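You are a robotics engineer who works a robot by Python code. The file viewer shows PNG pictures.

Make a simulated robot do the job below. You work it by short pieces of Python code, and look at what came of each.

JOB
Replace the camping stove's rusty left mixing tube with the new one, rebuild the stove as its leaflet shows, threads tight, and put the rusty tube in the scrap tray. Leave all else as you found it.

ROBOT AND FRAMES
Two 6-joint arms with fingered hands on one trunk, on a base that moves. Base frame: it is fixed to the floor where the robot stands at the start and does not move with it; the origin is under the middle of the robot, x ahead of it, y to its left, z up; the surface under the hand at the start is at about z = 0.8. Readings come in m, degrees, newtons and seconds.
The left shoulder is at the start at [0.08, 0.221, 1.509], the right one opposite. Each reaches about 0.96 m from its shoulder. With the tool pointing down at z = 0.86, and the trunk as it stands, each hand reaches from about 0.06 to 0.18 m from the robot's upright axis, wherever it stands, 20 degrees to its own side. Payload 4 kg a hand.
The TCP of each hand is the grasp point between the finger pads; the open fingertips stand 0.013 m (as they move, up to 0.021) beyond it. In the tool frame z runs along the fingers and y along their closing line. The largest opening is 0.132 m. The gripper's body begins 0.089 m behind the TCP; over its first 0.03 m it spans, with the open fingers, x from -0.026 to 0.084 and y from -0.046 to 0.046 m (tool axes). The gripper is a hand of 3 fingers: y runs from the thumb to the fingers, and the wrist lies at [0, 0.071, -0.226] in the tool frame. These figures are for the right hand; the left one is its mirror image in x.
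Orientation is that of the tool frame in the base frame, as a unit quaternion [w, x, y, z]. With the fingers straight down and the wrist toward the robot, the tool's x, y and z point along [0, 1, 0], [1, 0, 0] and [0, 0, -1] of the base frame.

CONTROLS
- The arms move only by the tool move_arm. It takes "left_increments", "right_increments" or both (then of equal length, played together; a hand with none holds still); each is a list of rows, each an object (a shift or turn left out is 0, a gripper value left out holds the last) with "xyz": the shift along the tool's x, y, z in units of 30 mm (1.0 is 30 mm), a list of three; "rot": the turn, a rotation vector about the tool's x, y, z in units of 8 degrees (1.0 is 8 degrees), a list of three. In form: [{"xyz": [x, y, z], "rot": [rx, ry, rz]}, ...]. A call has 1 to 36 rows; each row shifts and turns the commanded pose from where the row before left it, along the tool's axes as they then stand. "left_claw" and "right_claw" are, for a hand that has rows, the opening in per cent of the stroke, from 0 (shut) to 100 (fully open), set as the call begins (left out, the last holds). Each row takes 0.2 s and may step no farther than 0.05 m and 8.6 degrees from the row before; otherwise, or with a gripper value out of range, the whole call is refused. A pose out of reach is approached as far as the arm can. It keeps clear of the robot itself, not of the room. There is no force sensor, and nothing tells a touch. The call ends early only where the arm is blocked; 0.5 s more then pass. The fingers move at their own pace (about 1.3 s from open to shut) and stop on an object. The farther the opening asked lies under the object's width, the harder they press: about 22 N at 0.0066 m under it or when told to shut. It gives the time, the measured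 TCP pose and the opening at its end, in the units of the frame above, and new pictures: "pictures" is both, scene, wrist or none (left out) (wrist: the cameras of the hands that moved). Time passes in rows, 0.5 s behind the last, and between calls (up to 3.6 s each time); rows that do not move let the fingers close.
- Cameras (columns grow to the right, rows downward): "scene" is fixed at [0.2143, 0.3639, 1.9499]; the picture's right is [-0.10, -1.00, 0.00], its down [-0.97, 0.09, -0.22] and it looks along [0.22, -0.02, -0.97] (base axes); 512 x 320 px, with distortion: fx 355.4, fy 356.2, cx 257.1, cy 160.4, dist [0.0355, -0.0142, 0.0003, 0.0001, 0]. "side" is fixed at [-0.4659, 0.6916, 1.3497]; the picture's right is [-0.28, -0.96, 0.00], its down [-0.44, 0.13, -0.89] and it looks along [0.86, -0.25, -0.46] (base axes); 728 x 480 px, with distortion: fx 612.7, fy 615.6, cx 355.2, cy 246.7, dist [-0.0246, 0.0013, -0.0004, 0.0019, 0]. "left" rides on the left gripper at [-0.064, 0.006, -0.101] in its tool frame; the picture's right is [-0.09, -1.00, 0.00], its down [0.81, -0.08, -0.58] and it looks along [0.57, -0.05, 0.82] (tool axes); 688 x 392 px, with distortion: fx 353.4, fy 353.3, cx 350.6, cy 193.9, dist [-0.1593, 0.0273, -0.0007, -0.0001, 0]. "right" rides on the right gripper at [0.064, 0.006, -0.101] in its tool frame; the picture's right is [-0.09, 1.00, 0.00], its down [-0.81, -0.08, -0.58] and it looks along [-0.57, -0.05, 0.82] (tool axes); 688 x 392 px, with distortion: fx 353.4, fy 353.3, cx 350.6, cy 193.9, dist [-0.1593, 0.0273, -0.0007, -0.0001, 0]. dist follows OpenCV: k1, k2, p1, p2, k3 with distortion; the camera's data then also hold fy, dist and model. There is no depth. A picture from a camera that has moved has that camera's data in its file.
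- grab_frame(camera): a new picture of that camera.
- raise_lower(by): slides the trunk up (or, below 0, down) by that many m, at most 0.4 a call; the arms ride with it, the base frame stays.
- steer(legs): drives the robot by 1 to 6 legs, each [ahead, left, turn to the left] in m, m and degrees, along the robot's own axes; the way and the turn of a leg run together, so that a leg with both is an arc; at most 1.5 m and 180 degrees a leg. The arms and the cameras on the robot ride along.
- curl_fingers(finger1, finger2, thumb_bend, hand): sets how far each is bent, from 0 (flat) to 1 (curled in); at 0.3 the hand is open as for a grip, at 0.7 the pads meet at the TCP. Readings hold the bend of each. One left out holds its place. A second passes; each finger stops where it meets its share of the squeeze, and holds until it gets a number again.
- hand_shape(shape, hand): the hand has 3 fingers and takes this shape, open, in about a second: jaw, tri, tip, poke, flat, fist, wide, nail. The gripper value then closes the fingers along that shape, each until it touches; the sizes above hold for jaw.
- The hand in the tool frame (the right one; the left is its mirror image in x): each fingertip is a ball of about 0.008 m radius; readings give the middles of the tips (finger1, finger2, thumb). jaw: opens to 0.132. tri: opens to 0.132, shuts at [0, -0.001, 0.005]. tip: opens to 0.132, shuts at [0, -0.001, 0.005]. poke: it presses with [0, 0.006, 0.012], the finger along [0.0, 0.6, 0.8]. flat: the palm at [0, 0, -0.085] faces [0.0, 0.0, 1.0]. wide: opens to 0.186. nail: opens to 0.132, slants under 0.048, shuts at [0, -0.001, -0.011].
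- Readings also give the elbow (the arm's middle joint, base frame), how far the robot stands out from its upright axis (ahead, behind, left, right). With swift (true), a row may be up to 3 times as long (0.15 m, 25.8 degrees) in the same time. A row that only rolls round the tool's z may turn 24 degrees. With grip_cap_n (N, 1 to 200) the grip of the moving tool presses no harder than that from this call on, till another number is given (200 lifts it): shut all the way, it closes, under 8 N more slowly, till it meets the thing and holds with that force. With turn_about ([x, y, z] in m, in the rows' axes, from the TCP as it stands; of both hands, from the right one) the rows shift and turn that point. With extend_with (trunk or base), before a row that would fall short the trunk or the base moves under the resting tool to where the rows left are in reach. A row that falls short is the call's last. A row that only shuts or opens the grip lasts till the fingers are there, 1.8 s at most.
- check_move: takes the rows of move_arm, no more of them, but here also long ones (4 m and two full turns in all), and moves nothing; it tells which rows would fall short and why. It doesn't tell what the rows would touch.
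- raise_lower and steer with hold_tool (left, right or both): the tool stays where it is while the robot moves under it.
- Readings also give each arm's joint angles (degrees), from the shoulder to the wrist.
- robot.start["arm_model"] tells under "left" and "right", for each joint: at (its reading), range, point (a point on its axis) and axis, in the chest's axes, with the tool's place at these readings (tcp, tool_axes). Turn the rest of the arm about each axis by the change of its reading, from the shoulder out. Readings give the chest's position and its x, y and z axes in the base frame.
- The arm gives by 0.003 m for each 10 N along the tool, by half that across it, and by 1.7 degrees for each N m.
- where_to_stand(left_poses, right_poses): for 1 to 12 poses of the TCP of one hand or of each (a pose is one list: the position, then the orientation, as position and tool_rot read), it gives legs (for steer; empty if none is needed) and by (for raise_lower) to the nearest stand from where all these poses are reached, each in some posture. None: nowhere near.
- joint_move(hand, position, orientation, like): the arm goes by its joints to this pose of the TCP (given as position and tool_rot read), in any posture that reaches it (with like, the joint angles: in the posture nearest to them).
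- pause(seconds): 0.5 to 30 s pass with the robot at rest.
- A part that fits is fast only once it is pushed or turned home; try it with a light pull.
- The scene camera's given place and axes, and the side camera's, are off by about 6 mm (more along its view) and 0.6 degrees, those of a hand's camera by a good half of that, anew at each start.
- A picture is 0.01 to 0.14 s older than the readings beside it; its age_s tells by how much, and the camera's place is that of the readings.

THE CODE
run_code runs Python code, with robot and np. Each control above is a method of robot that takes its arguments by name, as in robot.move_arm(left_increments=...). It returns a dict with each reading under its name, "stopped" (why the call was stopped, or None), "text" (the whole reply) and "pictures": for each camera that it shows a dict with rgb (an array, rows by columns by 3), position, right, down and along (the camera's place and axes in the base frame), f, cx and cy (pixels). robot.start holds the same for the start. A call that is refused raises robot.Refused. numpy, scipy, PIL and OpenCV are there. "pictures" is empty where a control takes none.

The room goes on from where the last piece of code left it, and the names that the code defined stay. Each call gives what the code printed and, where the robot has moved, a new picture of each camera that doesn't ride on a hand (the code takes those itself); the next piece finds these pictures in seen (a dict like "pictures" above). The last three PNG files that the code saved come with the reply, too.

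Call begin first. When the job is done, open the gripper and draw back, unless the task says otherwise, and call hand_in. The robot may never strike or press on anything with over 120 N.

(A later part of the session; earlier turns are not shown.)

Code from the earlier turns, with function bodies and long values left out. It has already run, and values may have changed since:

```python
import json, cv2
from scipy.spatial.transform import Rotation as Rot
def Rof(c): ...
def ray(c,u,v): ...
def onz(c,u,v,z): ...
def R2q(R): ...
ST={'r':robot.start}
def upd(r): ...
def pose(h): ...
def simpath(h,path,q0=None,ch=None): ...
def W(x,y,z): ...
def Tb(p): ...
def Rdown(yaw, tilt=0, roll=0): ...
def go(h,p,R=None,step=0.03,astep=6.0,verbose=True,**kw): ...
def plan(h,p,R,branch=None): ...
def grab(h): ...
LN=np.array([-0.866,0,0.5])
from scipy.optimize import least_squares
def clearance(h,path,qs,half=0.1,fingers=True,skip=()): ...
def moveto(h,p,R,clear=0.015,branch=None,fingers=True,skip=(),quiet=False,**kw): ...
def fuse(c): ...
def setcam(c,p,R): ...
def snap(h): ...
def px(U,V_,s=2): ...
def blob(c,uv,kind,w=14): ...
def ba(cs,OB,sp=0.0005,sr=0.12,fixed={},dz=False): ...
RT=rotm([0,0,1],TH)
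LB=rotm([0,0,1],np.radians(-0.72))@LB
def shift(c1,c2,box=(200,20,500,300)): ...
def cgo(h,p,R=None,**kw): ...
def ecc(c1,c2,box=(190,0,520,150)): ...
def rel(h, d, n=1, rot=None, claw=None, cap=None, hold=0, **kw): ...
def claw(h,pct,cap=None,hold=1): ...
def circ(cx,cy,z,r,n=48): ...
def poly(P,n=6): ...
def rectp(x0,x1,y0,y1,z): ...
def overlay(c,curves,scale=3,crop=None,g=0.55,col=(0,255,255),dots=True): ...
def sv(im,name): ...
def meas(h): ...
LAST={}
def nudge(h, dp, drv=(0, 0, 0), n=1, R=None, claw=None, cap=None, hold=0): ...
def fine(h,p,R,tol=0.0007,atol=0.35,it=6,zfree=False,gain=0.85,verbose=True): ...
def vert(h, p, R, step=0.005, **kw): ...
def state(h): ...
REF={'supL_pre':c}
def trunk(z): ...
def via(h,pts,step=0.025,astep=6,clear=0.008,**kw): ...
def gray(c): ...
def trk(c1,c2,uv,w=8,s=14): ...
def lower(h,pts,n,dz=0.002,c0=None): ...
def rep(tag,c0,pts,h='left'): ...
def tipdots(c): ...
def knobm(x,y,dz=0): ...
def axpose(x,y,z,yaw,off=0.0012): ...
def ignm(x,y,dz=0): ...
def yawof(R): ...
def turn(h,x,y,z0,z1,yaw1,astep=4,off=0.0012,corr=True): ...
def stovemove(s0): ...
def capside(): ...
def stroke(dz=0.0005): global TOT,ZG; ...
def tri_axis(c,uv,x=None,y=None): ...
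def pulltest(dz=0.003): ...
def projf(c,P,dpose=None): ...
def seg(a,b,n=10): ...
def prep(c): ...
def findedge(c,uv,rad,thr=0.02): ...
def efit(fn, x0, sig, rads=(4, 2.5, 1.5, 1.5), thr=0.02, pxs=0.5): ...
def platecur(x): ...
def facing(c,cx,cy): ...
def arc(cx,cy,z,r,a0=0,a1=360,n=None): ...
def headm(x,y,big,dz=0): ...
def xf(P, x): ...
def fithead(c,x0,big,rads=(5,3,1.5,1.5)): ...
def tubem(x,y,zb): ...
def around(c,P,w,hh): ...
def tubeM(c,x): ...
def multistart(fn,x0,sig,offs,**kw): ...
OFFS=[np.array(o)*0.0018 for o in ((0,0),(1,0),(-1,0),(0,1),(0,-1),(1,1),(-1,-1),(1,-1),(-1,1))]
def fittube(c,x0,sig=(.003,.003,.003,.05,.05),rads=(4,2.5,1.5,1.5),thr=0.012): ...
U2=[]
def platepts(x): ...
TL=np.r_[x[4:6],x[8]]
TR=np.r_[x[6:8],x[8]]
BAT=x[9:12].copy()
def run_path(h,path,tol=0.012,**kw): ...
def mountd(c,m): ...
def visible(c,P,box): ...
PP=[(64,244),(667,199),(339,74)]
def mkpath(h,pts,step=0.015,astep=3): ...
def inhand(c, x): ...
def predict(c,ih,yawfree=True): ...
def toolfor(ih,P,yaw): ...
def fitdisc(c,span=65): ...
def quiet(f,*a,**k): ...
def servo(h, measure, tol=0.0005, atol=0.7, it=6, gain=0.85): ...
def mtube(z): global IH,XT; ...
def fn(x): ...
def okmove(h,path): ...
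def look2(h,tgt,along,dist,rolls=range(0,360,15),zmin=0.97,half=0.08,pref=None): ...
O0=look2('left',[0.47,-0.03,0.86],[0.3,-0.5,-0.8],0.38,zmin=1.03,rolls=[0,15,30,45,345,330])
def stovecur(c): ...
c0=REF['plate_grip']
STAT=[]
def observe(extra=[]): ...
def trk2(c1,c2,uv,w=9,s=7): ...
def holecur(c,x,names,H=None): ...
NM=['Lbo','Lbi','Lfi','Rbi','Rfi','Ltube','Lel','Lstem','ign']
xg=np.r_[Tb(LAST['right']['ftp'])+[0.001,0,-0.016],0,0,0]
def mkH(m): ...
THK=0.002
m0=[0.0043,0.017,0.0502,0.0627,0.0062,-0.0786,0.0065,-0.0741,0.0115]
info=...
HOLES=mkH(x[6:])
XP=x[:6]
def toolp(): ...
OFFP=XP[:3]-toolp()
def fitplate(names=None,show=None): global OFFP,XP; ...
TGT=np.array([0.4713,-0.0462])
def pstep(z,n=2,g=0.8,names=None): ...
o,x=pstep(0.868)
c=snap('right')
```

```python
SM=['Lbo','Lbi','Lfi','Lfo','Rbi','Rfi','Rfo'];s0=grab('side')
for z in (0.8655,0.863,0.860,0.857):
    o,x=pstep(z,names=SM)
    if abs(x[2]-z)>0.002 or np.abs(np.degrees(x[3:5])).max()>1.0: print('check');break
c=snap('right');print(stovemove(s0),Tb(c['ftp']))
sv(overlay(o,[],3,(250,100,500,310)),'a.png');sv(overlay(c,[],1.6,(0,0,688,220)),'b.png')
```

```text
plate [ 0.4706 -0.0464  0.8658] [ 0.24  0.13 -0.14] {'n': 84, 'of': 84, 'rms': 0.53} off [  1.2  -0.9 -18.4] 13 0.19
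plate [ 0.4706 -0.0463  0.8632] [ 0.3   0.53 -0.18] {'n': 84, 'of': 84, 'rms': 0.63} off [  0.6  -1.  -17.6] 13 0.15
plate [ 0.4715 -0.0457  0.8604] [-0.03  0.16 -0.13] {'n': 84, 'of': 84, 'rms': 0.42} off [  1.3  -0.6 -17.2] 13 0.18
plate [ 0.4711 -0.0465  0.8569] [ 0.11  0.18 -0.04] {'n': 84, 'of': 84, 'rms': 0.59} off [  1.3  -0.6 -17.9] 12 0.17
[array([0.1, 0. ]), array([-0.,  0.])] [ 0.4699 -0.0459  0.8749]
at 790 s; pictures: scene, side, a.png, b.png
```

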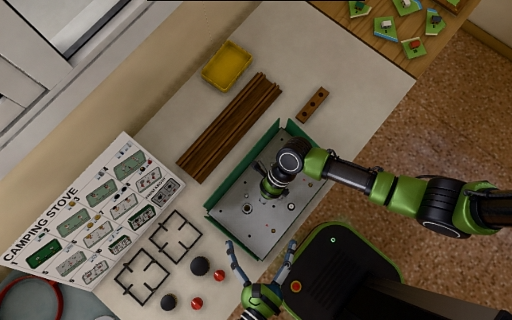

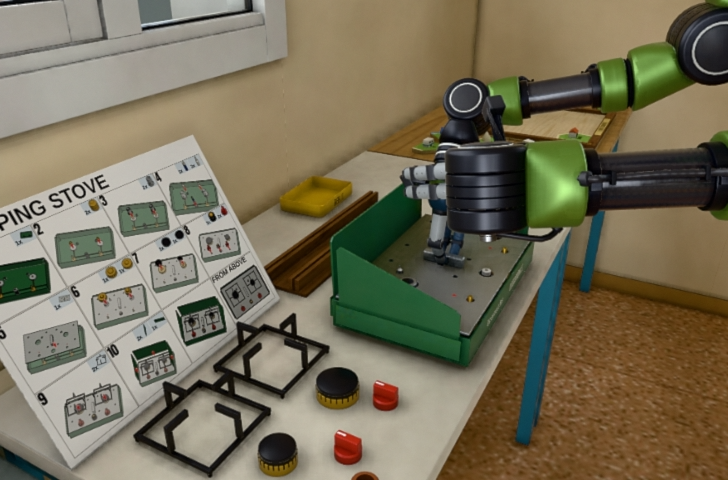

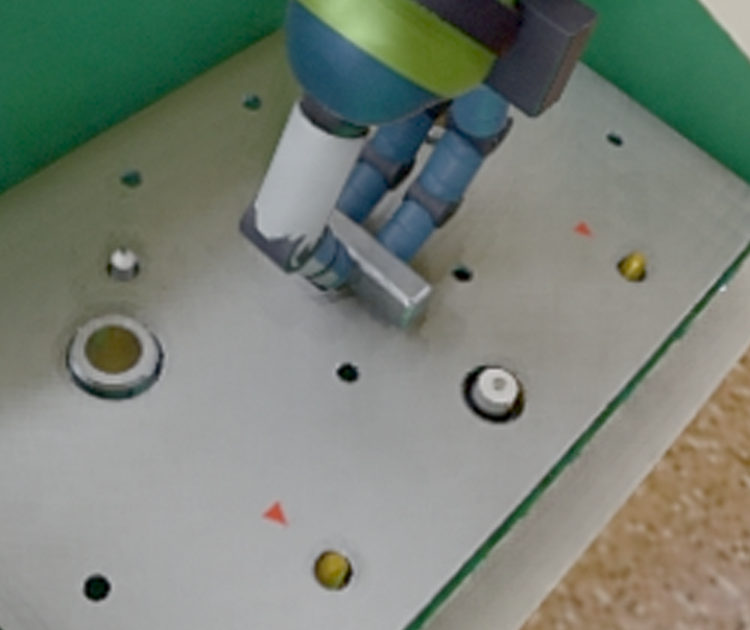

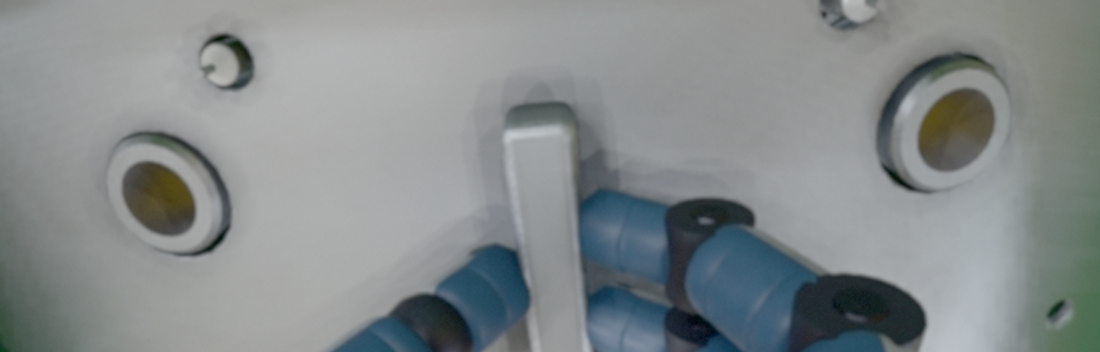

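```python
TGT=np.array([0.4715,-0.0465])
for z in (0.854,0.8515,0.849,0.847,0.8455):
    z0=XP[2];o,x=pstep(z,names=SM)
    print('    tcp',Tb(LAST['right']['ftp']),trk(c0,LAST['right'],PP[0]),trk(c0,LAST['right'],PP[1]))
    if x[2]-z>0.0015: break
c=snap('right');print(stovemove(s0),Tb(c['ftp']))
sv(overlay(o,[],3,(170,50,560,390)),'a.png');sv(np.vstack([overlay(k,[],1.6,(0,0,688,220)) for k in (c0,c)]),'b.png')
```

```text
plate [ 0.4715 -0.0461  0.8541] [ 0.01  0.3  -0.07] {'n': 84, 'of': 84, 'rms': 0.49} off [  1.2  -0.6 -18.4] 13 0.15
    tcp [ 0.4702 -0.0456  0.8725] [ 0.1 -1.6  1. ] [-3.8 -2.8  1. ]
plate [ 0.4719 -0.0462  0.8516] [ 0.01 -0.46 -0.06] {'n': 84, 'of': 84, 'rms': 0.57} off [  1.9  -1.  -18. ] 12 0.16
    tcp [ 0.47   -0.0452  0.8696] [-1.2 -2.8  1. ] [-5.3 -2.1  1. ]
plate [ 0.4713 -0.0463  0.8486] [0.01 0.36 0.12] {'n': 84, 'of': 84, 'rms': 0.6} off [  0.6  -0.9 -16.8] 13 0.16
    tcp [ 0.4707 -0.0454  0.8654] [-0.4 -2.7  1. ] [-4.7 -0.9  1. ]
plate [ 0.4716 -0.0463  0.8486] [0.07 0.55 0.12] {'n': 84, 'of': 84, 'rms': 0.62} off [  1.6  -0.8 -17.1] 13 0.16
    tcp [ 0.47   -0.0455  0.8657] [ 0.  -2.4  1. ] [-3.6 -1.5  1. ]
[array([0.1, 0. ]), array([-0.,  0.])] [ 0.47   -0.0455  0.8657]
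at 793 s; pictures: scene, side, a.png, b.png
```

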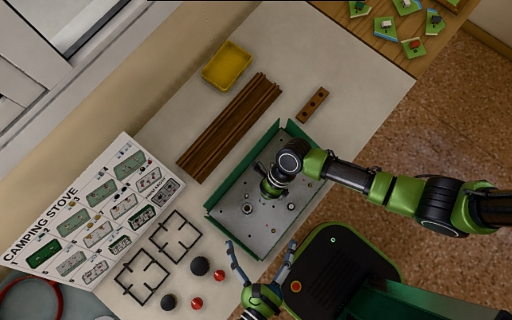

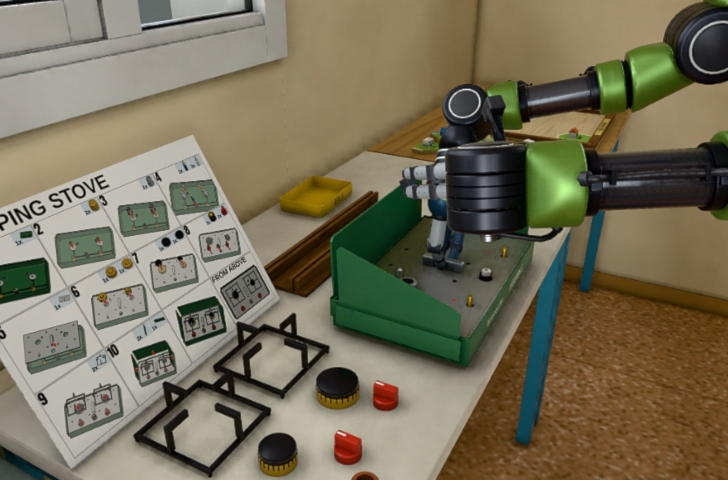

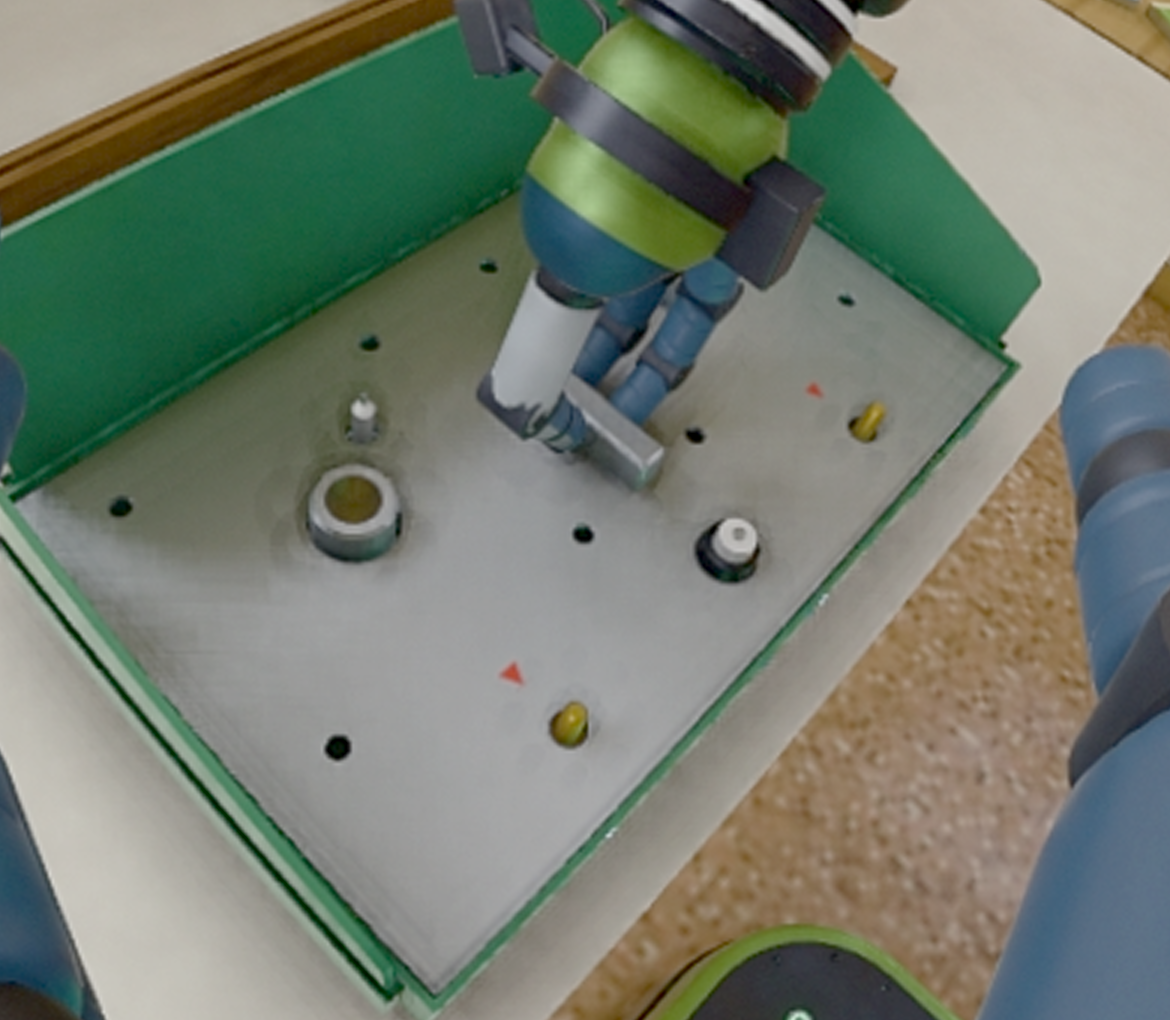

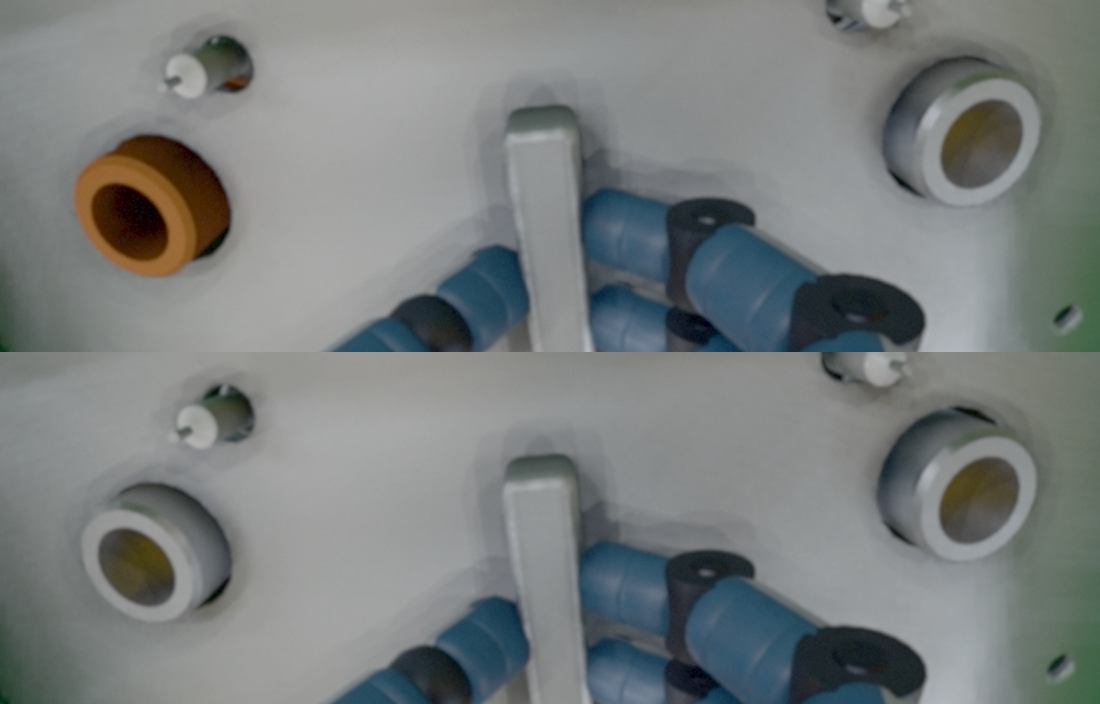

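```python
nudge('right',(0,0,0.001));claw('right',22);c=snap('right')
nudge('right',(0,0,0.04),n=5)
via('right',[(W(0.47,-0.10,0.99),Rdown(-100)),(W(0.48,-0.42,1.02),Rdown(-125))],step=0.035)
U5=[look2('left',[0.47,-0.046,0.85],[0,0,-1],0.28,rolls=[0],zmin=0.965),look2('left',[0.48,0.02,0.86],[0.45,-0.3,-0.8],0.27,rolls=[0],zmin=0.965)]
def fitseat(cs):
    def fn(x):
        L=[]
        for i,c in enumerate(cs):
            d=x[8+6*i:14+6*i]
            L+=[(c,P,d) for P in holecur(c,x[:6],['Lbo','Lbi','Lfi','Lfo','Rbi','Rfi','Rbo'])]+[(c,arc(x[6],x[7],0.8621,0.0099,n=30),d),(c,arc(*TR,0.0099,n=30),d),(c,arc(*BAT,0.007,facing(c,*BAT[:2])+90,facing(c,*BAT[:2])+270),d)]
        return L
    x,info=efit(fn,np.r_[0.471,-0.0465,0.8488,0,0,0,TL[:2],np.zeros(6*len(cs))],[.003]*3+[.02]*3+[.002]*2+([.0006]*3+[.002]*3)*len(cs),rads=(3,2,1.2,1.2))
    print('plate',x[:3],np.degrees(x[3:6]).round(2),'left tube',x[6:8],info);return x
xa=fitseat(U2);xb=fitseat(U5)
sv(np.hstack([overlay(k,[],2,(130,40,460,392)) for k in (U2[1],U5[1])]),'a.png')
sv(np.vstack([overlay(k,[],2.6,(130,50,600,260)) for k in (U2[0],U5[0])]),'b.png')
```

```text
roll 0 q [-35.8  -7.8 103.2  20.9 -50.6 101.7] tcp [ 0.4766 -0.0456  1.0117]
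roll 0 q [  6.5 -23.6  94.8  73.9 -76.3  -5.6] tcp [0.4141 0.0644 0.9894]
plate [ 0.4706 -0.0465  0.8499] [-0.16  0.13 -0.23] left tube [0.4957 0.0449] {'n': 321, 'of': 324, 'rms': 0.49}
plate [ 0.4718 -0.0454  0.85  ] [-0.25  0.02  0.03] left tube [0.4965 0.0449] {'n': 317, 'of': 324, 'rms': 0.45}
at 805 s; pictures: scene, side, a.png, b.png
```

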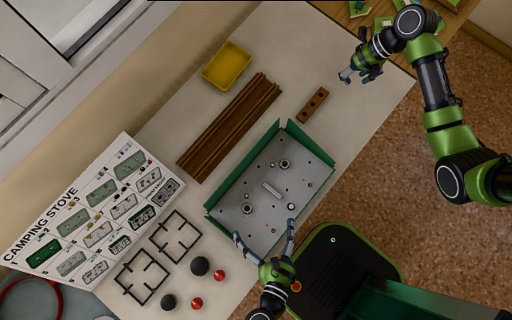

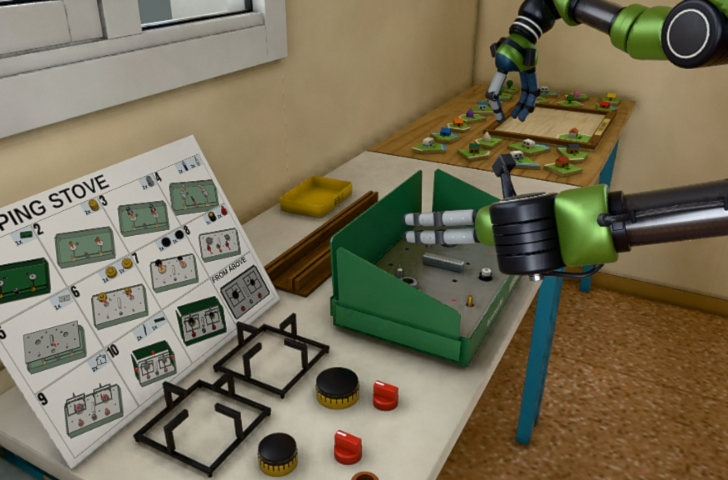

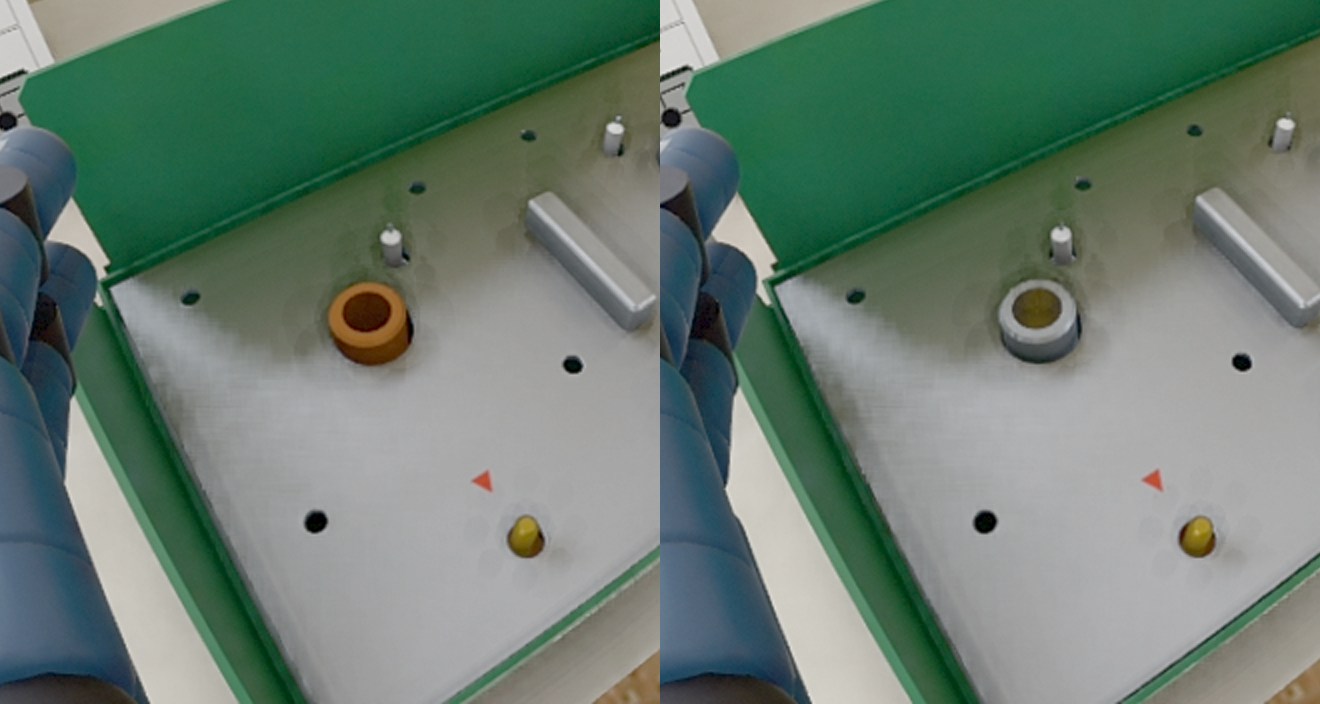

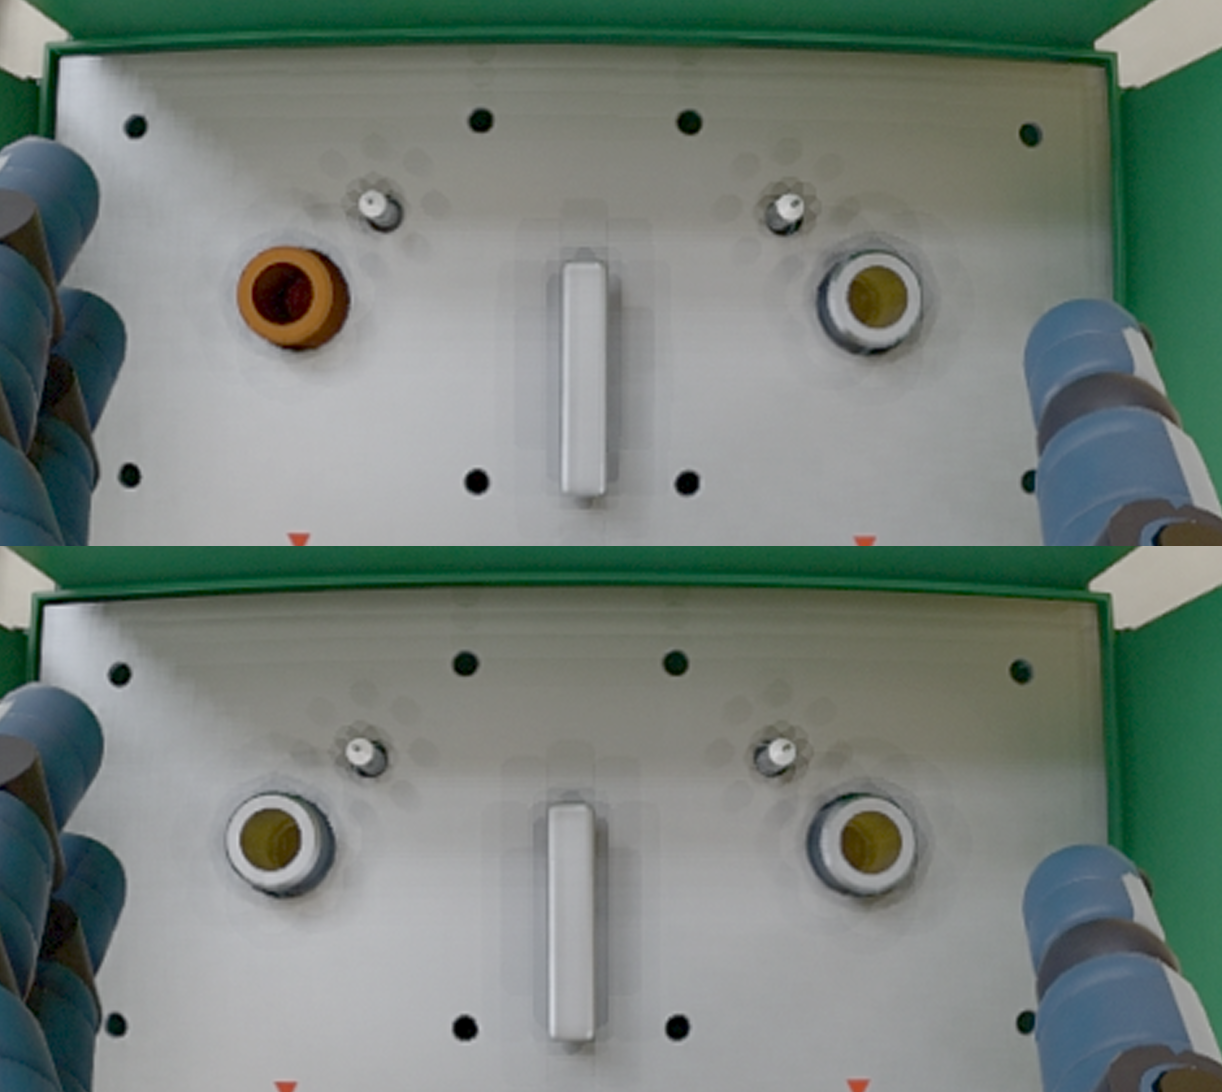

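```python
PLX=xb[:6].copy();PLX[3:5]=0;TL=np.r_[xb[6:8],0.8621]
def vis_holes(c,names):
    im=np.asarray(c['rgb']).astype(float);out=[]
    for n in names:
        hx,hy,r=HOLES[n];ring=projf(c,xf(arc(hx,hy,0,r+0.003,n=12),PLX));ctr=projf(c,xf([[hx,hy,-0.001]],PLX))[0]
        if ring.min()<2 or ring[:,0].max()>685 or ring[:,1].max()>389: continue
        col=im[ring[:,1].round().astype(int),ring[:,0].round().astype(int)];g=col.mean(1);cc=im[int(round(ctr[1])),int(round(ctr[0]))].mean()
        if g.min()>0.72*np.median(g) and ((col.max(1)-col.min(1))/g).max()<0.35 and cc<0.7*np.median(g): out.append(n)
    return out
SMALL=[n for n in HOLES if HOLES[n][2]<0.005]
def register(c,extra=[],names=SMALL,verbose=False):
    nm=vis_holes(c,names);cur=holecur(c,PLX,nm)+extra
    if not cur: c['reg']=('none',);return c
    d,info=efit(lambda x:[(c,P,x) for P in cur],np.zeros(6),[.0007]*3+[.002]*3,rads=(4,2.5,1.5),pxs=0.8)
    setcam(c,c['position']+RT@d[:3],Rot.from_rotvec(RT@d[3:]).as_matrix()@Rof(c))
    dR=Rot.from_rotvec(RT@d[3:]).as_matrix();c['ftp']=c['position']+dR@(c['ftp']-(c['position']-RT@d[:3]));c['ftR']=dR@c['ftR']
    c['reg']=(nm,(d[:3]*1000).round(1),info['rms'])
    if verbose: print(c['reg'])
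    return c
HM={True:[0.0284,0.0237,0.029,0.0284,0.018],False:[0.0224,0.0237,0.023,0.0224,0.018]}
def headM(c,x,big,m=None):
    rc,zc,rh,r3,z3=m if m is not None else HM[big];a=facing(c,x[0],x[1])
    return [xf(P,np.r_[x[:5],0]) for P in (arc(0,0,zc,rc,a+100,a+260,30),arc(0,0,0,rh,a-48,a+48,20),arc(0,0,z3,r3,a-50,a+50,20))]
def fithead(c,x0,big,sig=(.003,.003,.003,.04,.04),offs=OFFS[:5]):
    x,info=multistart(lambda x:[(c,P,None) for P in headM(c,x,big)],np.r_[x0,0,0][:5],sig,offs,rads=(3,2,1.3,1.3),thr=0.012)
    print('head bottom',x[:3],'tilt',np.degrees(x[3:]).round(1),info,'rel tcp mm',((x[:3]-Tb(c['ftp']))*1000).round(1));return x
go('left',pose('left')[0]+W(0.03,0,0.04),verbose=False)
HL=np.array([0.4985,0.2645])
q,path=plan('left',*axpose(*HL,0.99,95,0.001),-1);assert okmove('left',path) and clearance('left',path,simpath('left',path)['qs'],0.075)[0]>0.015;run_path('left',path)
claw('left',54);trunk(1.55)
via('left',[axpose(*HL,0.86,90,0.001)],step=0.02);ca=fine('left',*axpose(*HL,0.85,90,0.001),tol=0.001)
def calhead(cs,xy,zb,big):
    def fn(x): return [(c,P,x[7+6*i:13+6*i]) for i,c in enumerate(cs) for P in headM(c,np.r_[x[0],x[1],zb,0,0],big,x[2:7])]
    x,info=multistart(fn,np.r_[xy,HM[big],np.zeros(6*len(cs))],[.002,.002,.0005,.001,.0005,.0005,.001]+([.0005]*3+[.002]*3)*len(cs),OFFS[:5],rads=(3,2,1.3,1.3),thr=0.012);print(x[:7],info);return x
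x=calhead([ca,REF['headL_park']],HL,0.801,True);HL=x[:2].copy()
sv(np.hstack([overlay(k,headM(k,np.r_[HL,0.801,0,0],True,x[2:7]),3.2,around(k,[*HL,0.815],100,100)) for k in (ca,REF['headL_park'])]),'a.png');XH=x
```

```text
left fine it 3 at [0.4988 0.2639 0.8496] err mm [ 0.3  0.4 -0.4] deg [ 0.06 -0.3   0.06] q [ 16.4   9.6  67.6  38.3 -89.4  70. ]
[0.4985 0.2645 0.0282 0.0232 0.0291 0.0281 0.0152] {'n': 140, 'of': 140, 'rms': 0.14}
at 816 s; pictures: scene, side, a.png
```

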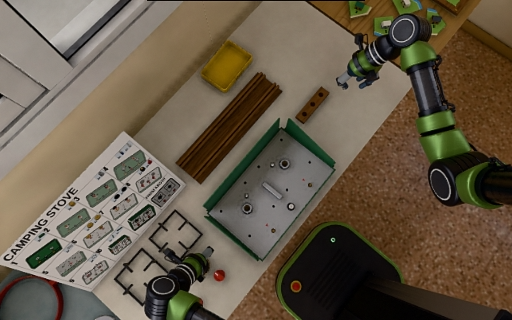

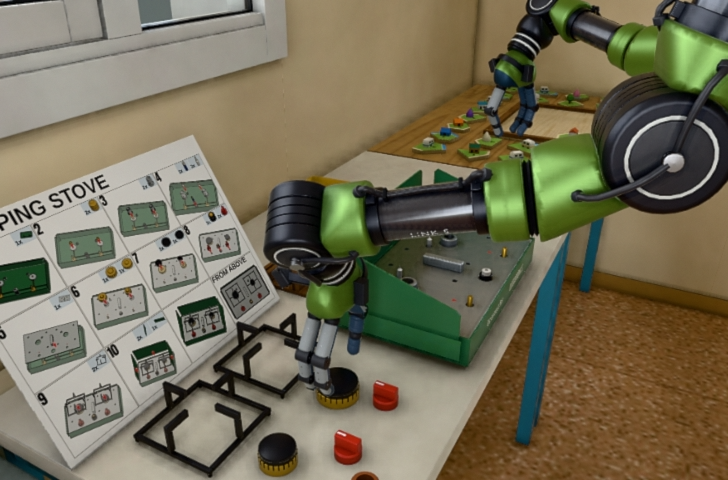

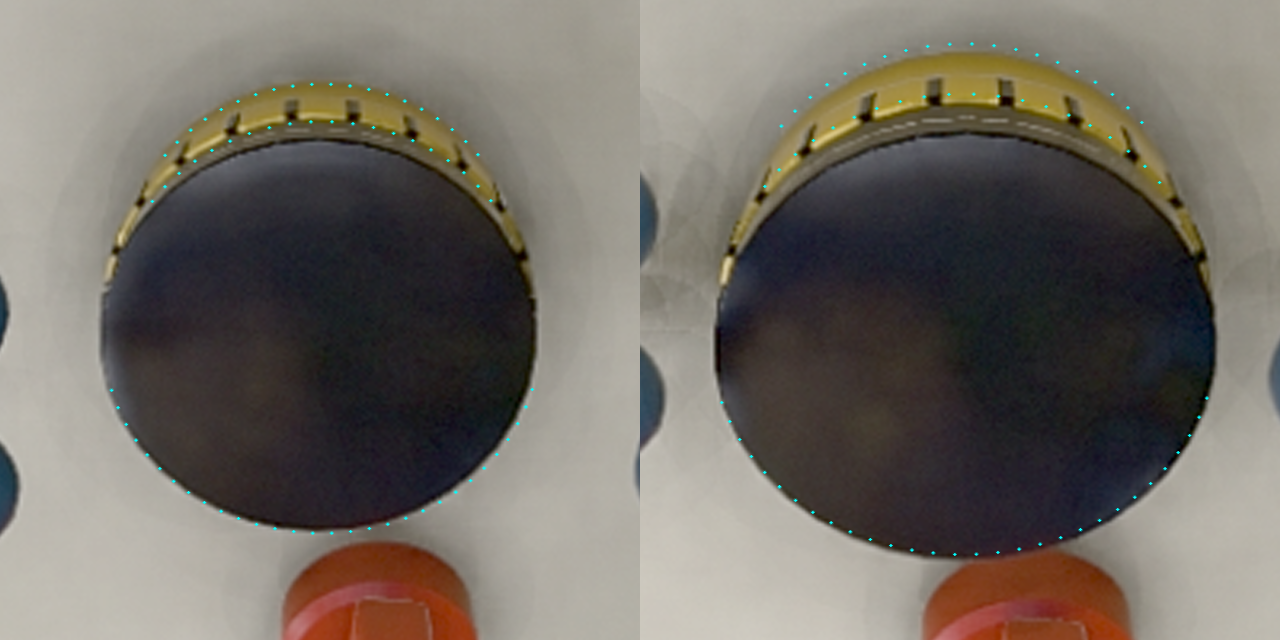

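```python
HM[True]=list(XH[2:7])
vert('left',*axpose(*HL,0.818,90,0.001));c=fine('left',*axpose(*HL,0.8158,90,0.001),tol=0.0008,it=4);x=fithead(c,[*HL,0.801],True)
claw('left',0);upd(robot.pause(seconds=0.5));state('left');c0=snap('left');x=fithead(c0,x,True);IH=inhand(c0,x)
nudge('left',(0,0,0.02),n=6);c1=snap('left');x1=fithead(c1,predict(c1,IH),True);IH=inhand(c1,x1)
sv(np.hstack([overlay(k,headM(k,xx,True),2.5,(240,60,480,290)) for k,xx in ((c0,x),(c1,x1))]),'a.png')
```

```text
left fine it 1 at [0.4982 0.2638 0.8162] err mm [-0.4  0.3  0.4] deg [ 0.06 -0.06 -0.03] q [ 16.5  12.3  57.9  38.6 -84.1  65.7]
head bottom [0.4986 0.2649 0.8017] tilt [-0.1  0. ] {'n': 70, 'of': 70, 'rms': 0.2} rel tcp mm [  0.5   1.1 -14.5]
left open 0.0504 bend [0.55, 0.54, 0.55] tips [[-0.0114, 0.0335, 0.0053], [0.0114, 0.0333, 0.0053], [0.0001, -0.033, 0.003]] tcp [0.4973 0.2638 0.8161]
head bottom [0.4972 0.2651 0.803 ] tilt [-1.   0.1] {'n': 70, 'of': 70, 'rms': 0.16} rel tcp mm [  0.    1.4 -13.5]
head bottom [0.498  0.2644 0.8218] tilt [-1.2  0.1] {'n': 70, 'of': 70, 'rms': 0.17} rel tcp mm [  0.    1.4 -13.5]
at 822 s; pictures: scene, side, a.png
```

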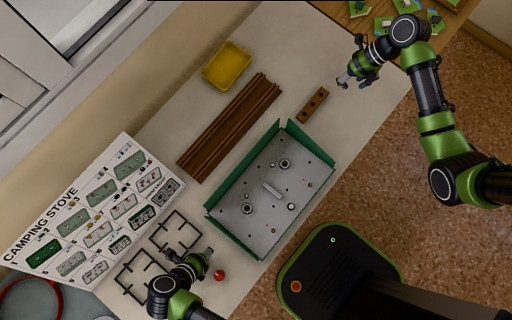

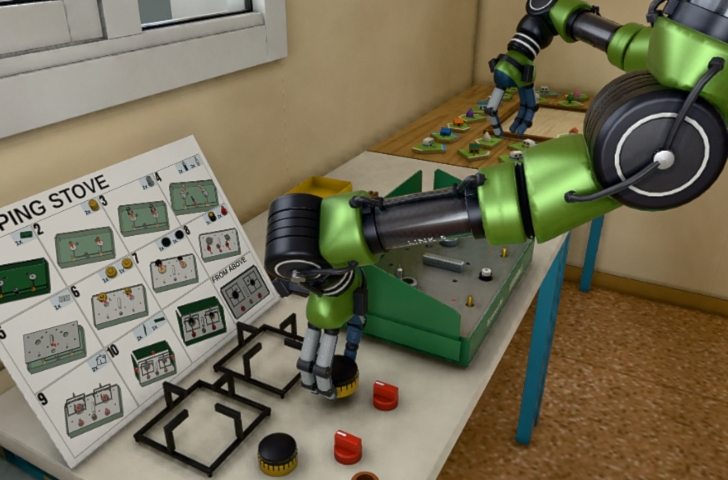

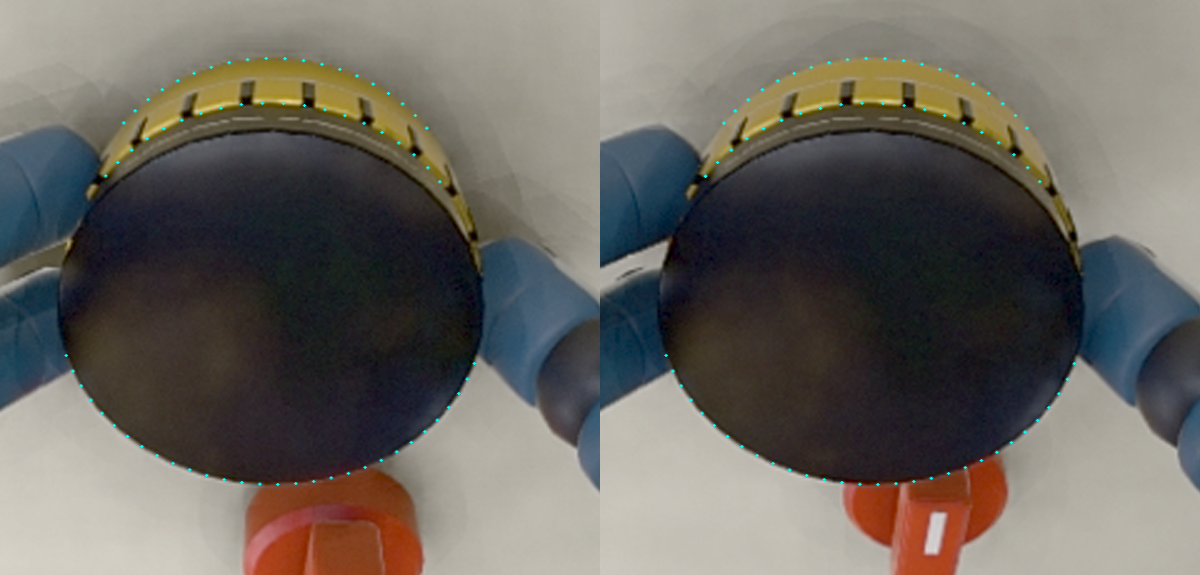

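```python
def withplate(x,f):
    global PLX
    old=PLX;PLX=np.r_[x[:3],0,0,x[5]]
    try: return f()
    finally: PLX=old
k=withplate(xa,lambda:register(dict(REF['headL_pre']),verbose=True));SEATL=fithead(k,[0.4957,0.0449,0.855],True)
via('left',[(W(0.498,0.262,0.90),Rdown(90))],step=0.015);trunk(1.583)
via('left',[(W(0.497,0.255,0.985),Rdown(90)),toolfor(IH,[*TL[:2],0.972],90),toolfor(IH,[*TL[:2],0.88],90)],step=0.018)
def mhead(T,z,big):
    def m(c):
        global IH,XT
        register(c);x=quiet(fithead,c,predict(c,IH),big);IH=inhand(c,x);XT=x;print('   ',c['reg'],end='')
        return x[:3],np.r_[T[:2]-x[:2],z-x[2]],np.r_[-np.degrees(x[3:5]),0]
    return m
c=servo('left',mhead(TL,0.879,True),tol=0.001,it=2)
nudge('left',(0,0,0.867-XT[2]),n=4);c=servo('left',mhead(TL,0.8665,True),tol=0.0006)
sv(overlay(c,headM(c,XT,True)+holecur(c,PLX,SMALL+['Lel']),2,(150,0,560,300)),'a.png')
```

```text
(['Lfi'], array([-0.2,  1.7, -0. ]), 0.57)
head bottom [0.496  0.0451 0.8557] tilt [-1.1 -0.1] {'n': 69, 'of': 70, 'rms': 0.21} rel tcp mm [  0.8   0.4 -10.2]
    (['Lfi', 'Rbi'], array([-1. ,  1.6,  0.1]), 0.5)  servo 0 part [0.4965 0.0466 0.8798] err mm [ 0.  -1.7 -0.8] deg [0.  0.1 0. ]
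    (['Lfi', 'Rbi'], array([-0.2,  1.5, -0.1]), 0.59)  servo 1 part [0.4968 0.0448 0.8791] err mm [-0.3  0.1 -0.1] deg [-0.   0.4  0. ]
    (['Lfi', 'Rbi'], array([-0.3,  1.1, -0.5]), 0.56)  servo 0 part [0.4977 0.0451 0.8676] err mm [-1.2 -0.2 -1.1] deg [-0.2  0.4  0. ]
    (['Lfi', 'Rbi'], array([-0.6,  0.5, -1.7]), 0.63)  servo 1 part [0.496  0.0443 0.8663] err mm [0.5 0.6 0.2] deg [ 0.1 -0.1  0. ]
    (['Lfi', 'Rbi'], array([ 0.7,  0.5, -0.4]), 0.67)  servo 2 part [0.4959 0.0448 0.867 ] err mm [ 0.6  0.  -0.5] deg [0.2 0.  0. ]
at 833 s; pictures: scene, side, a.png
```

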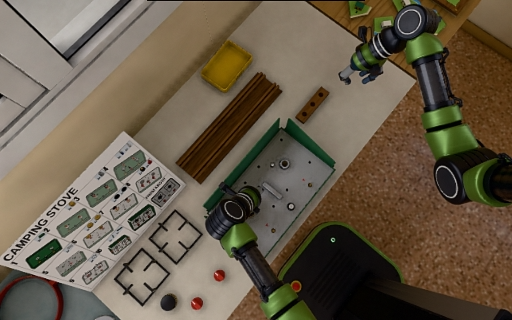

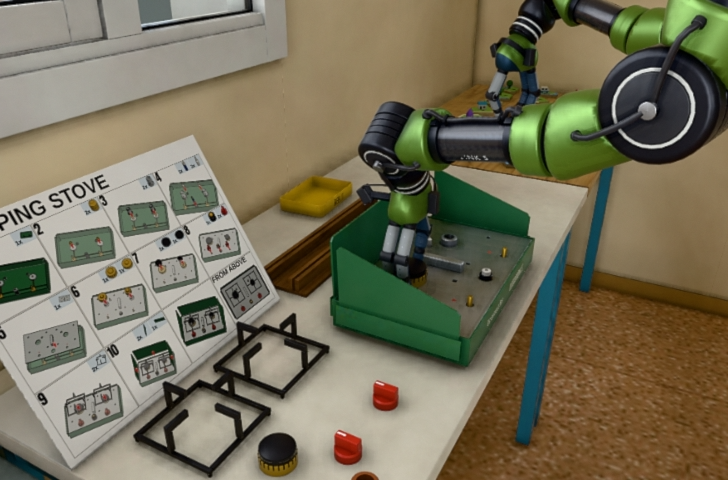

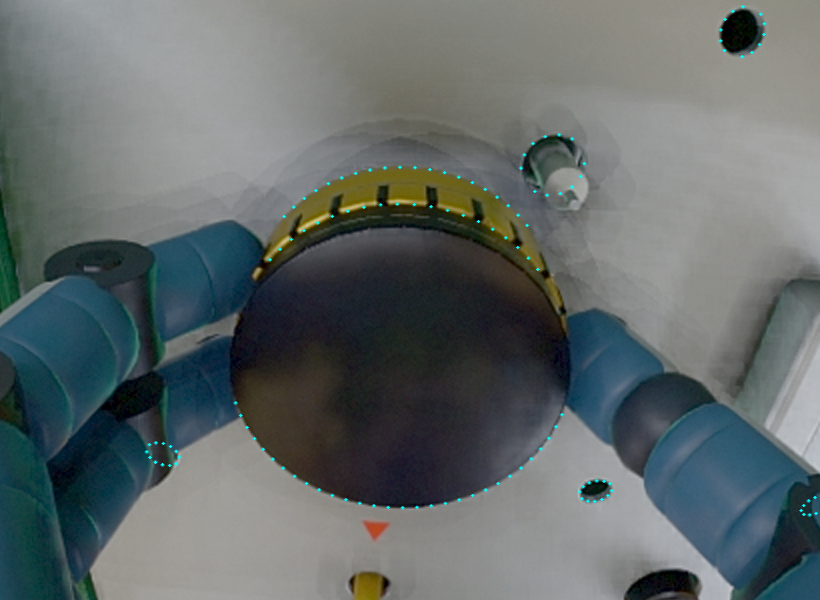

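```python
def descend(m,zseat,step=0.0025,over=0.0015,lat=0.6,zlat=None,maxn=12,lag=0.003):
    zc=XT[2];o=XT[:3];e=np.zeros(3)
    for k in range(maxn):
        dz=max(-step,zseat-over-zc);l=lat if (zlat is None or o[2]>zlat) else 0
        nudge('left',(e[0]*l*(abs(e[0])>0.0004),e[1]*l*(abs(e[1])>0.0004),dz),n=2);zc+=dz;c=snap('left');o,e,a=m(c)
        print(' cmd %.4f'%zc,'part',o,'err',(e[:2]*1000).round(1),np.round(a,1),'open',ST['r']['left_opening'])
        if o[2]-zc>lag or zc<=zseat-over+1e-6: break
    return c
s0=grab('side')
c=descend(mhead(TL,0.8557,True),0.8557,zlat=0.860);print(stovemove(s0))
sv(np.hstack([overlay(k,[],2,(200,20,520,290)) for k in (REF['headL_grip'],c)]),'a.png')
```

```text
(['Lfi', 'Rbi'], array([-0.5,  0.9,  0.1]), 0.6) cmd 0.8645 part [0.4953 0.0448 0.8652] err [1.2 0.1] [ 0.2 -0.1  0. ] open 0.0506
    (['Lfi', 'Rbi'], array([-0.6,  1.5, -0.1]), 0.56) cmd 0.8620 part [0.4964 0.0441 0.8614] err [0.1 0.8] [ 0.3 -0.2  0. ] open 0.0506
    (['Lfi'], array([-0.1,  1.5, -0.1]), 0.41) cmd 0.8595 part [0.4967 0.0456 0.8607] err [-0.2 -0.8] [0.2 0.  0. ] open 0.0506
    (['Lfi'], array([ 0.1,  1.7, -0.2]), 0.45) cmd 0.8570 part [0.4961 0.0459 0.8577] err [ 0.4 -1. ] [0.2 0.1 0. ] open 0.0506
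    (['Lfi'], array([-0.9,  0.7,  0.1]), 0.46) cmd 0.8545 part [0.4959 0.0454 0.8554] err [ 0.6 -0.6] [ 0.1 -0.   0. ] open 0.0505
    (['Lfi'], array([-0.6,  0.8,  0.1]), 0.53) cmd 0.8542 part [0.4962 0.0453 0.8555] err [ 0.3 -0.4] [-0.2 -0.1  0. ] open 0.0506
[array([0.1, 0. ]), array([-0.,  0.])]
at 837 s; pictures: scene, side, a.png
```

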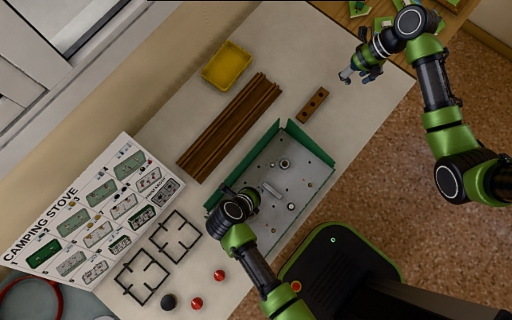

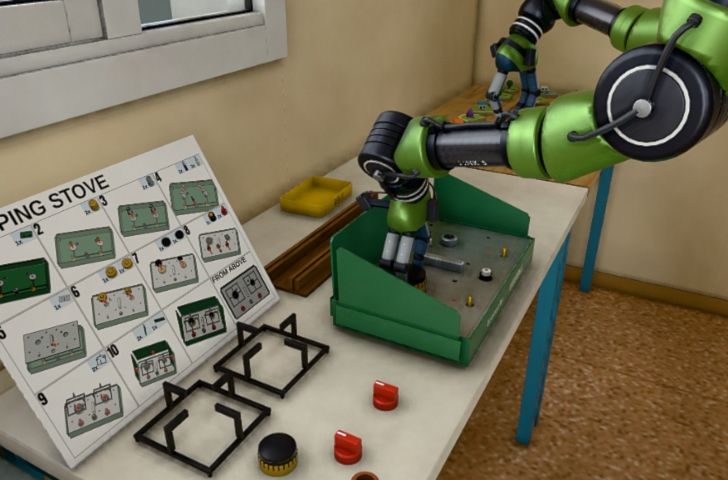

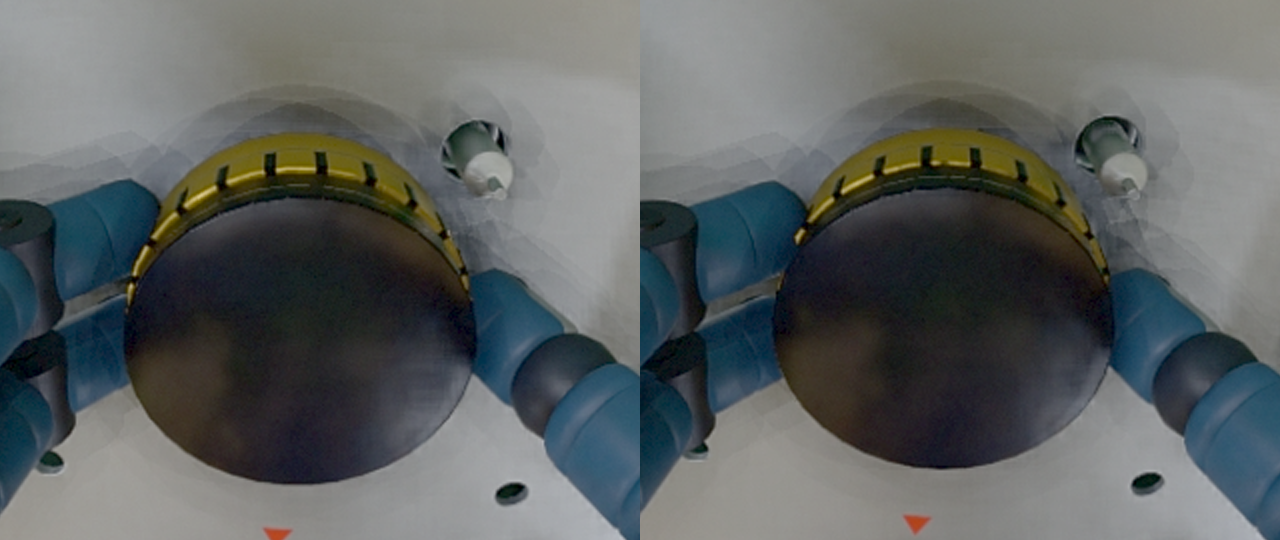

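```python
nudge('left',(0,0,-0.002));c=snap('left');print(mhead(TL,0.8557,True)(c)[0])
nudge('left',(0,0,0.002));claw('left',54);c=snap('left');register(c);x=fithead(c,XT,True)
nudge('left',(0,0,0.04),n=6);claw('left',45)
HR=np.array([0.5005,0.4005])
via('left',[(W(0.496,0.05,0.985),Rdown(95)),(W(0.497,0.255,0.985),Rdown(105)),axpose(*HR,0.93,110)],step=0.03);trunk(1.52)
via('left',[axpose(*HR,0.85,110)],step=0.015);ca=fine('left',*axpose(*HR,0.845,110),tol=0.001)
HM[False]=[0.0222,0.0232,0.0231,0.0221,0.0152]
XH=calhead([ca,REF['headR_park']],HR,0.801,False);HR=XH[:2].copy();HM[False]=list(XH[2:7])
vert('left',*axpose(*HR,0.818,110));c=fine('left',*axpose(*HR,0.8158,110),tol=0.0008,it=4);x=fithead(c,[*HR,0.801],False)
claw('left',0);upd(robot.pause(seconds=0.5));state('left');c0=snap('left');x=fithead(c0,x,False);IH=inhand(c0,x)
nudge('left',(0,0,0.02),n=6);c1=snap('left');x1=fithead(c1,predict(c1,IH),False);IH=inhand(c1,x1)
sv(np.hstack([overlay(k,headM(k,xx,False),2.5,(240,60,480,290)) for k,xx in ((c0,x),(c1,x1))]),'a.png')
```

```text
(['Lfi'], array([-0.6,  0.7,  0.1]), 0.44)[0.4963 0.0452 0.8553]
head bottom [0.4964 0.0453 0.8555] tilt [-0.4  0.2] {'n': 70, 'of': 70, 'rms': 0.13} rel tcp mm [ -0.3   0.7 -11.1]
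left fine it 2 at [0.5006 0.3991 0.8459] err mm [-0.3 -0.2  0.9] deg [ 0.12 -0.03  0.09] q [ 33.1  14.   66.4  38.9 -90.   74.7]
[0.5004 0.4    0.0221 0.0241 0.0235 0.0227 0.0156] {'n': 131, 'of': 140, 'rms': 0.14}
left fine it 1 at [0.5009 0.3993 0.8159] err mm [0.1 0.4 0.1] deg [ 0.09 -0.01  0.02] q [ 33.1  16.   58.5  39.1 -85.3  71. ]
head bottom [0.5005 0.3999 0.8009] tilt [-0.2 -0. ] {'n': 66, 'of': 70, 'rms': 0.16} rel tcp mm [ -0.4   0.6 -15. ]
left open 0.039 bend [0.59, 0.58, 0.58] tips [[-0.0117, 0.0268, 0.0045], [0.0119, 0.0265, 0.0054], [0.0002, -0.0261, 0.0038]] tcp [0.5009 0.399  0.8157]
head bottom [0.5001 0.4006 0.8019] tilt [-1.3 -0.6] {'n': 67, 'of': 70, 'rms': 0.16} rel tcp mm [ -0.7   1.4 -14. ]
head bottom [0.4998 0.4007 0.8218] tilt [-1.4 -1.3] {'n': 66, 'of': 70, 'rms': 0.15} rel tcp mm [ -0.7   1.3 -14.2]
at 856 s; pictures: scene, side, a.png
```

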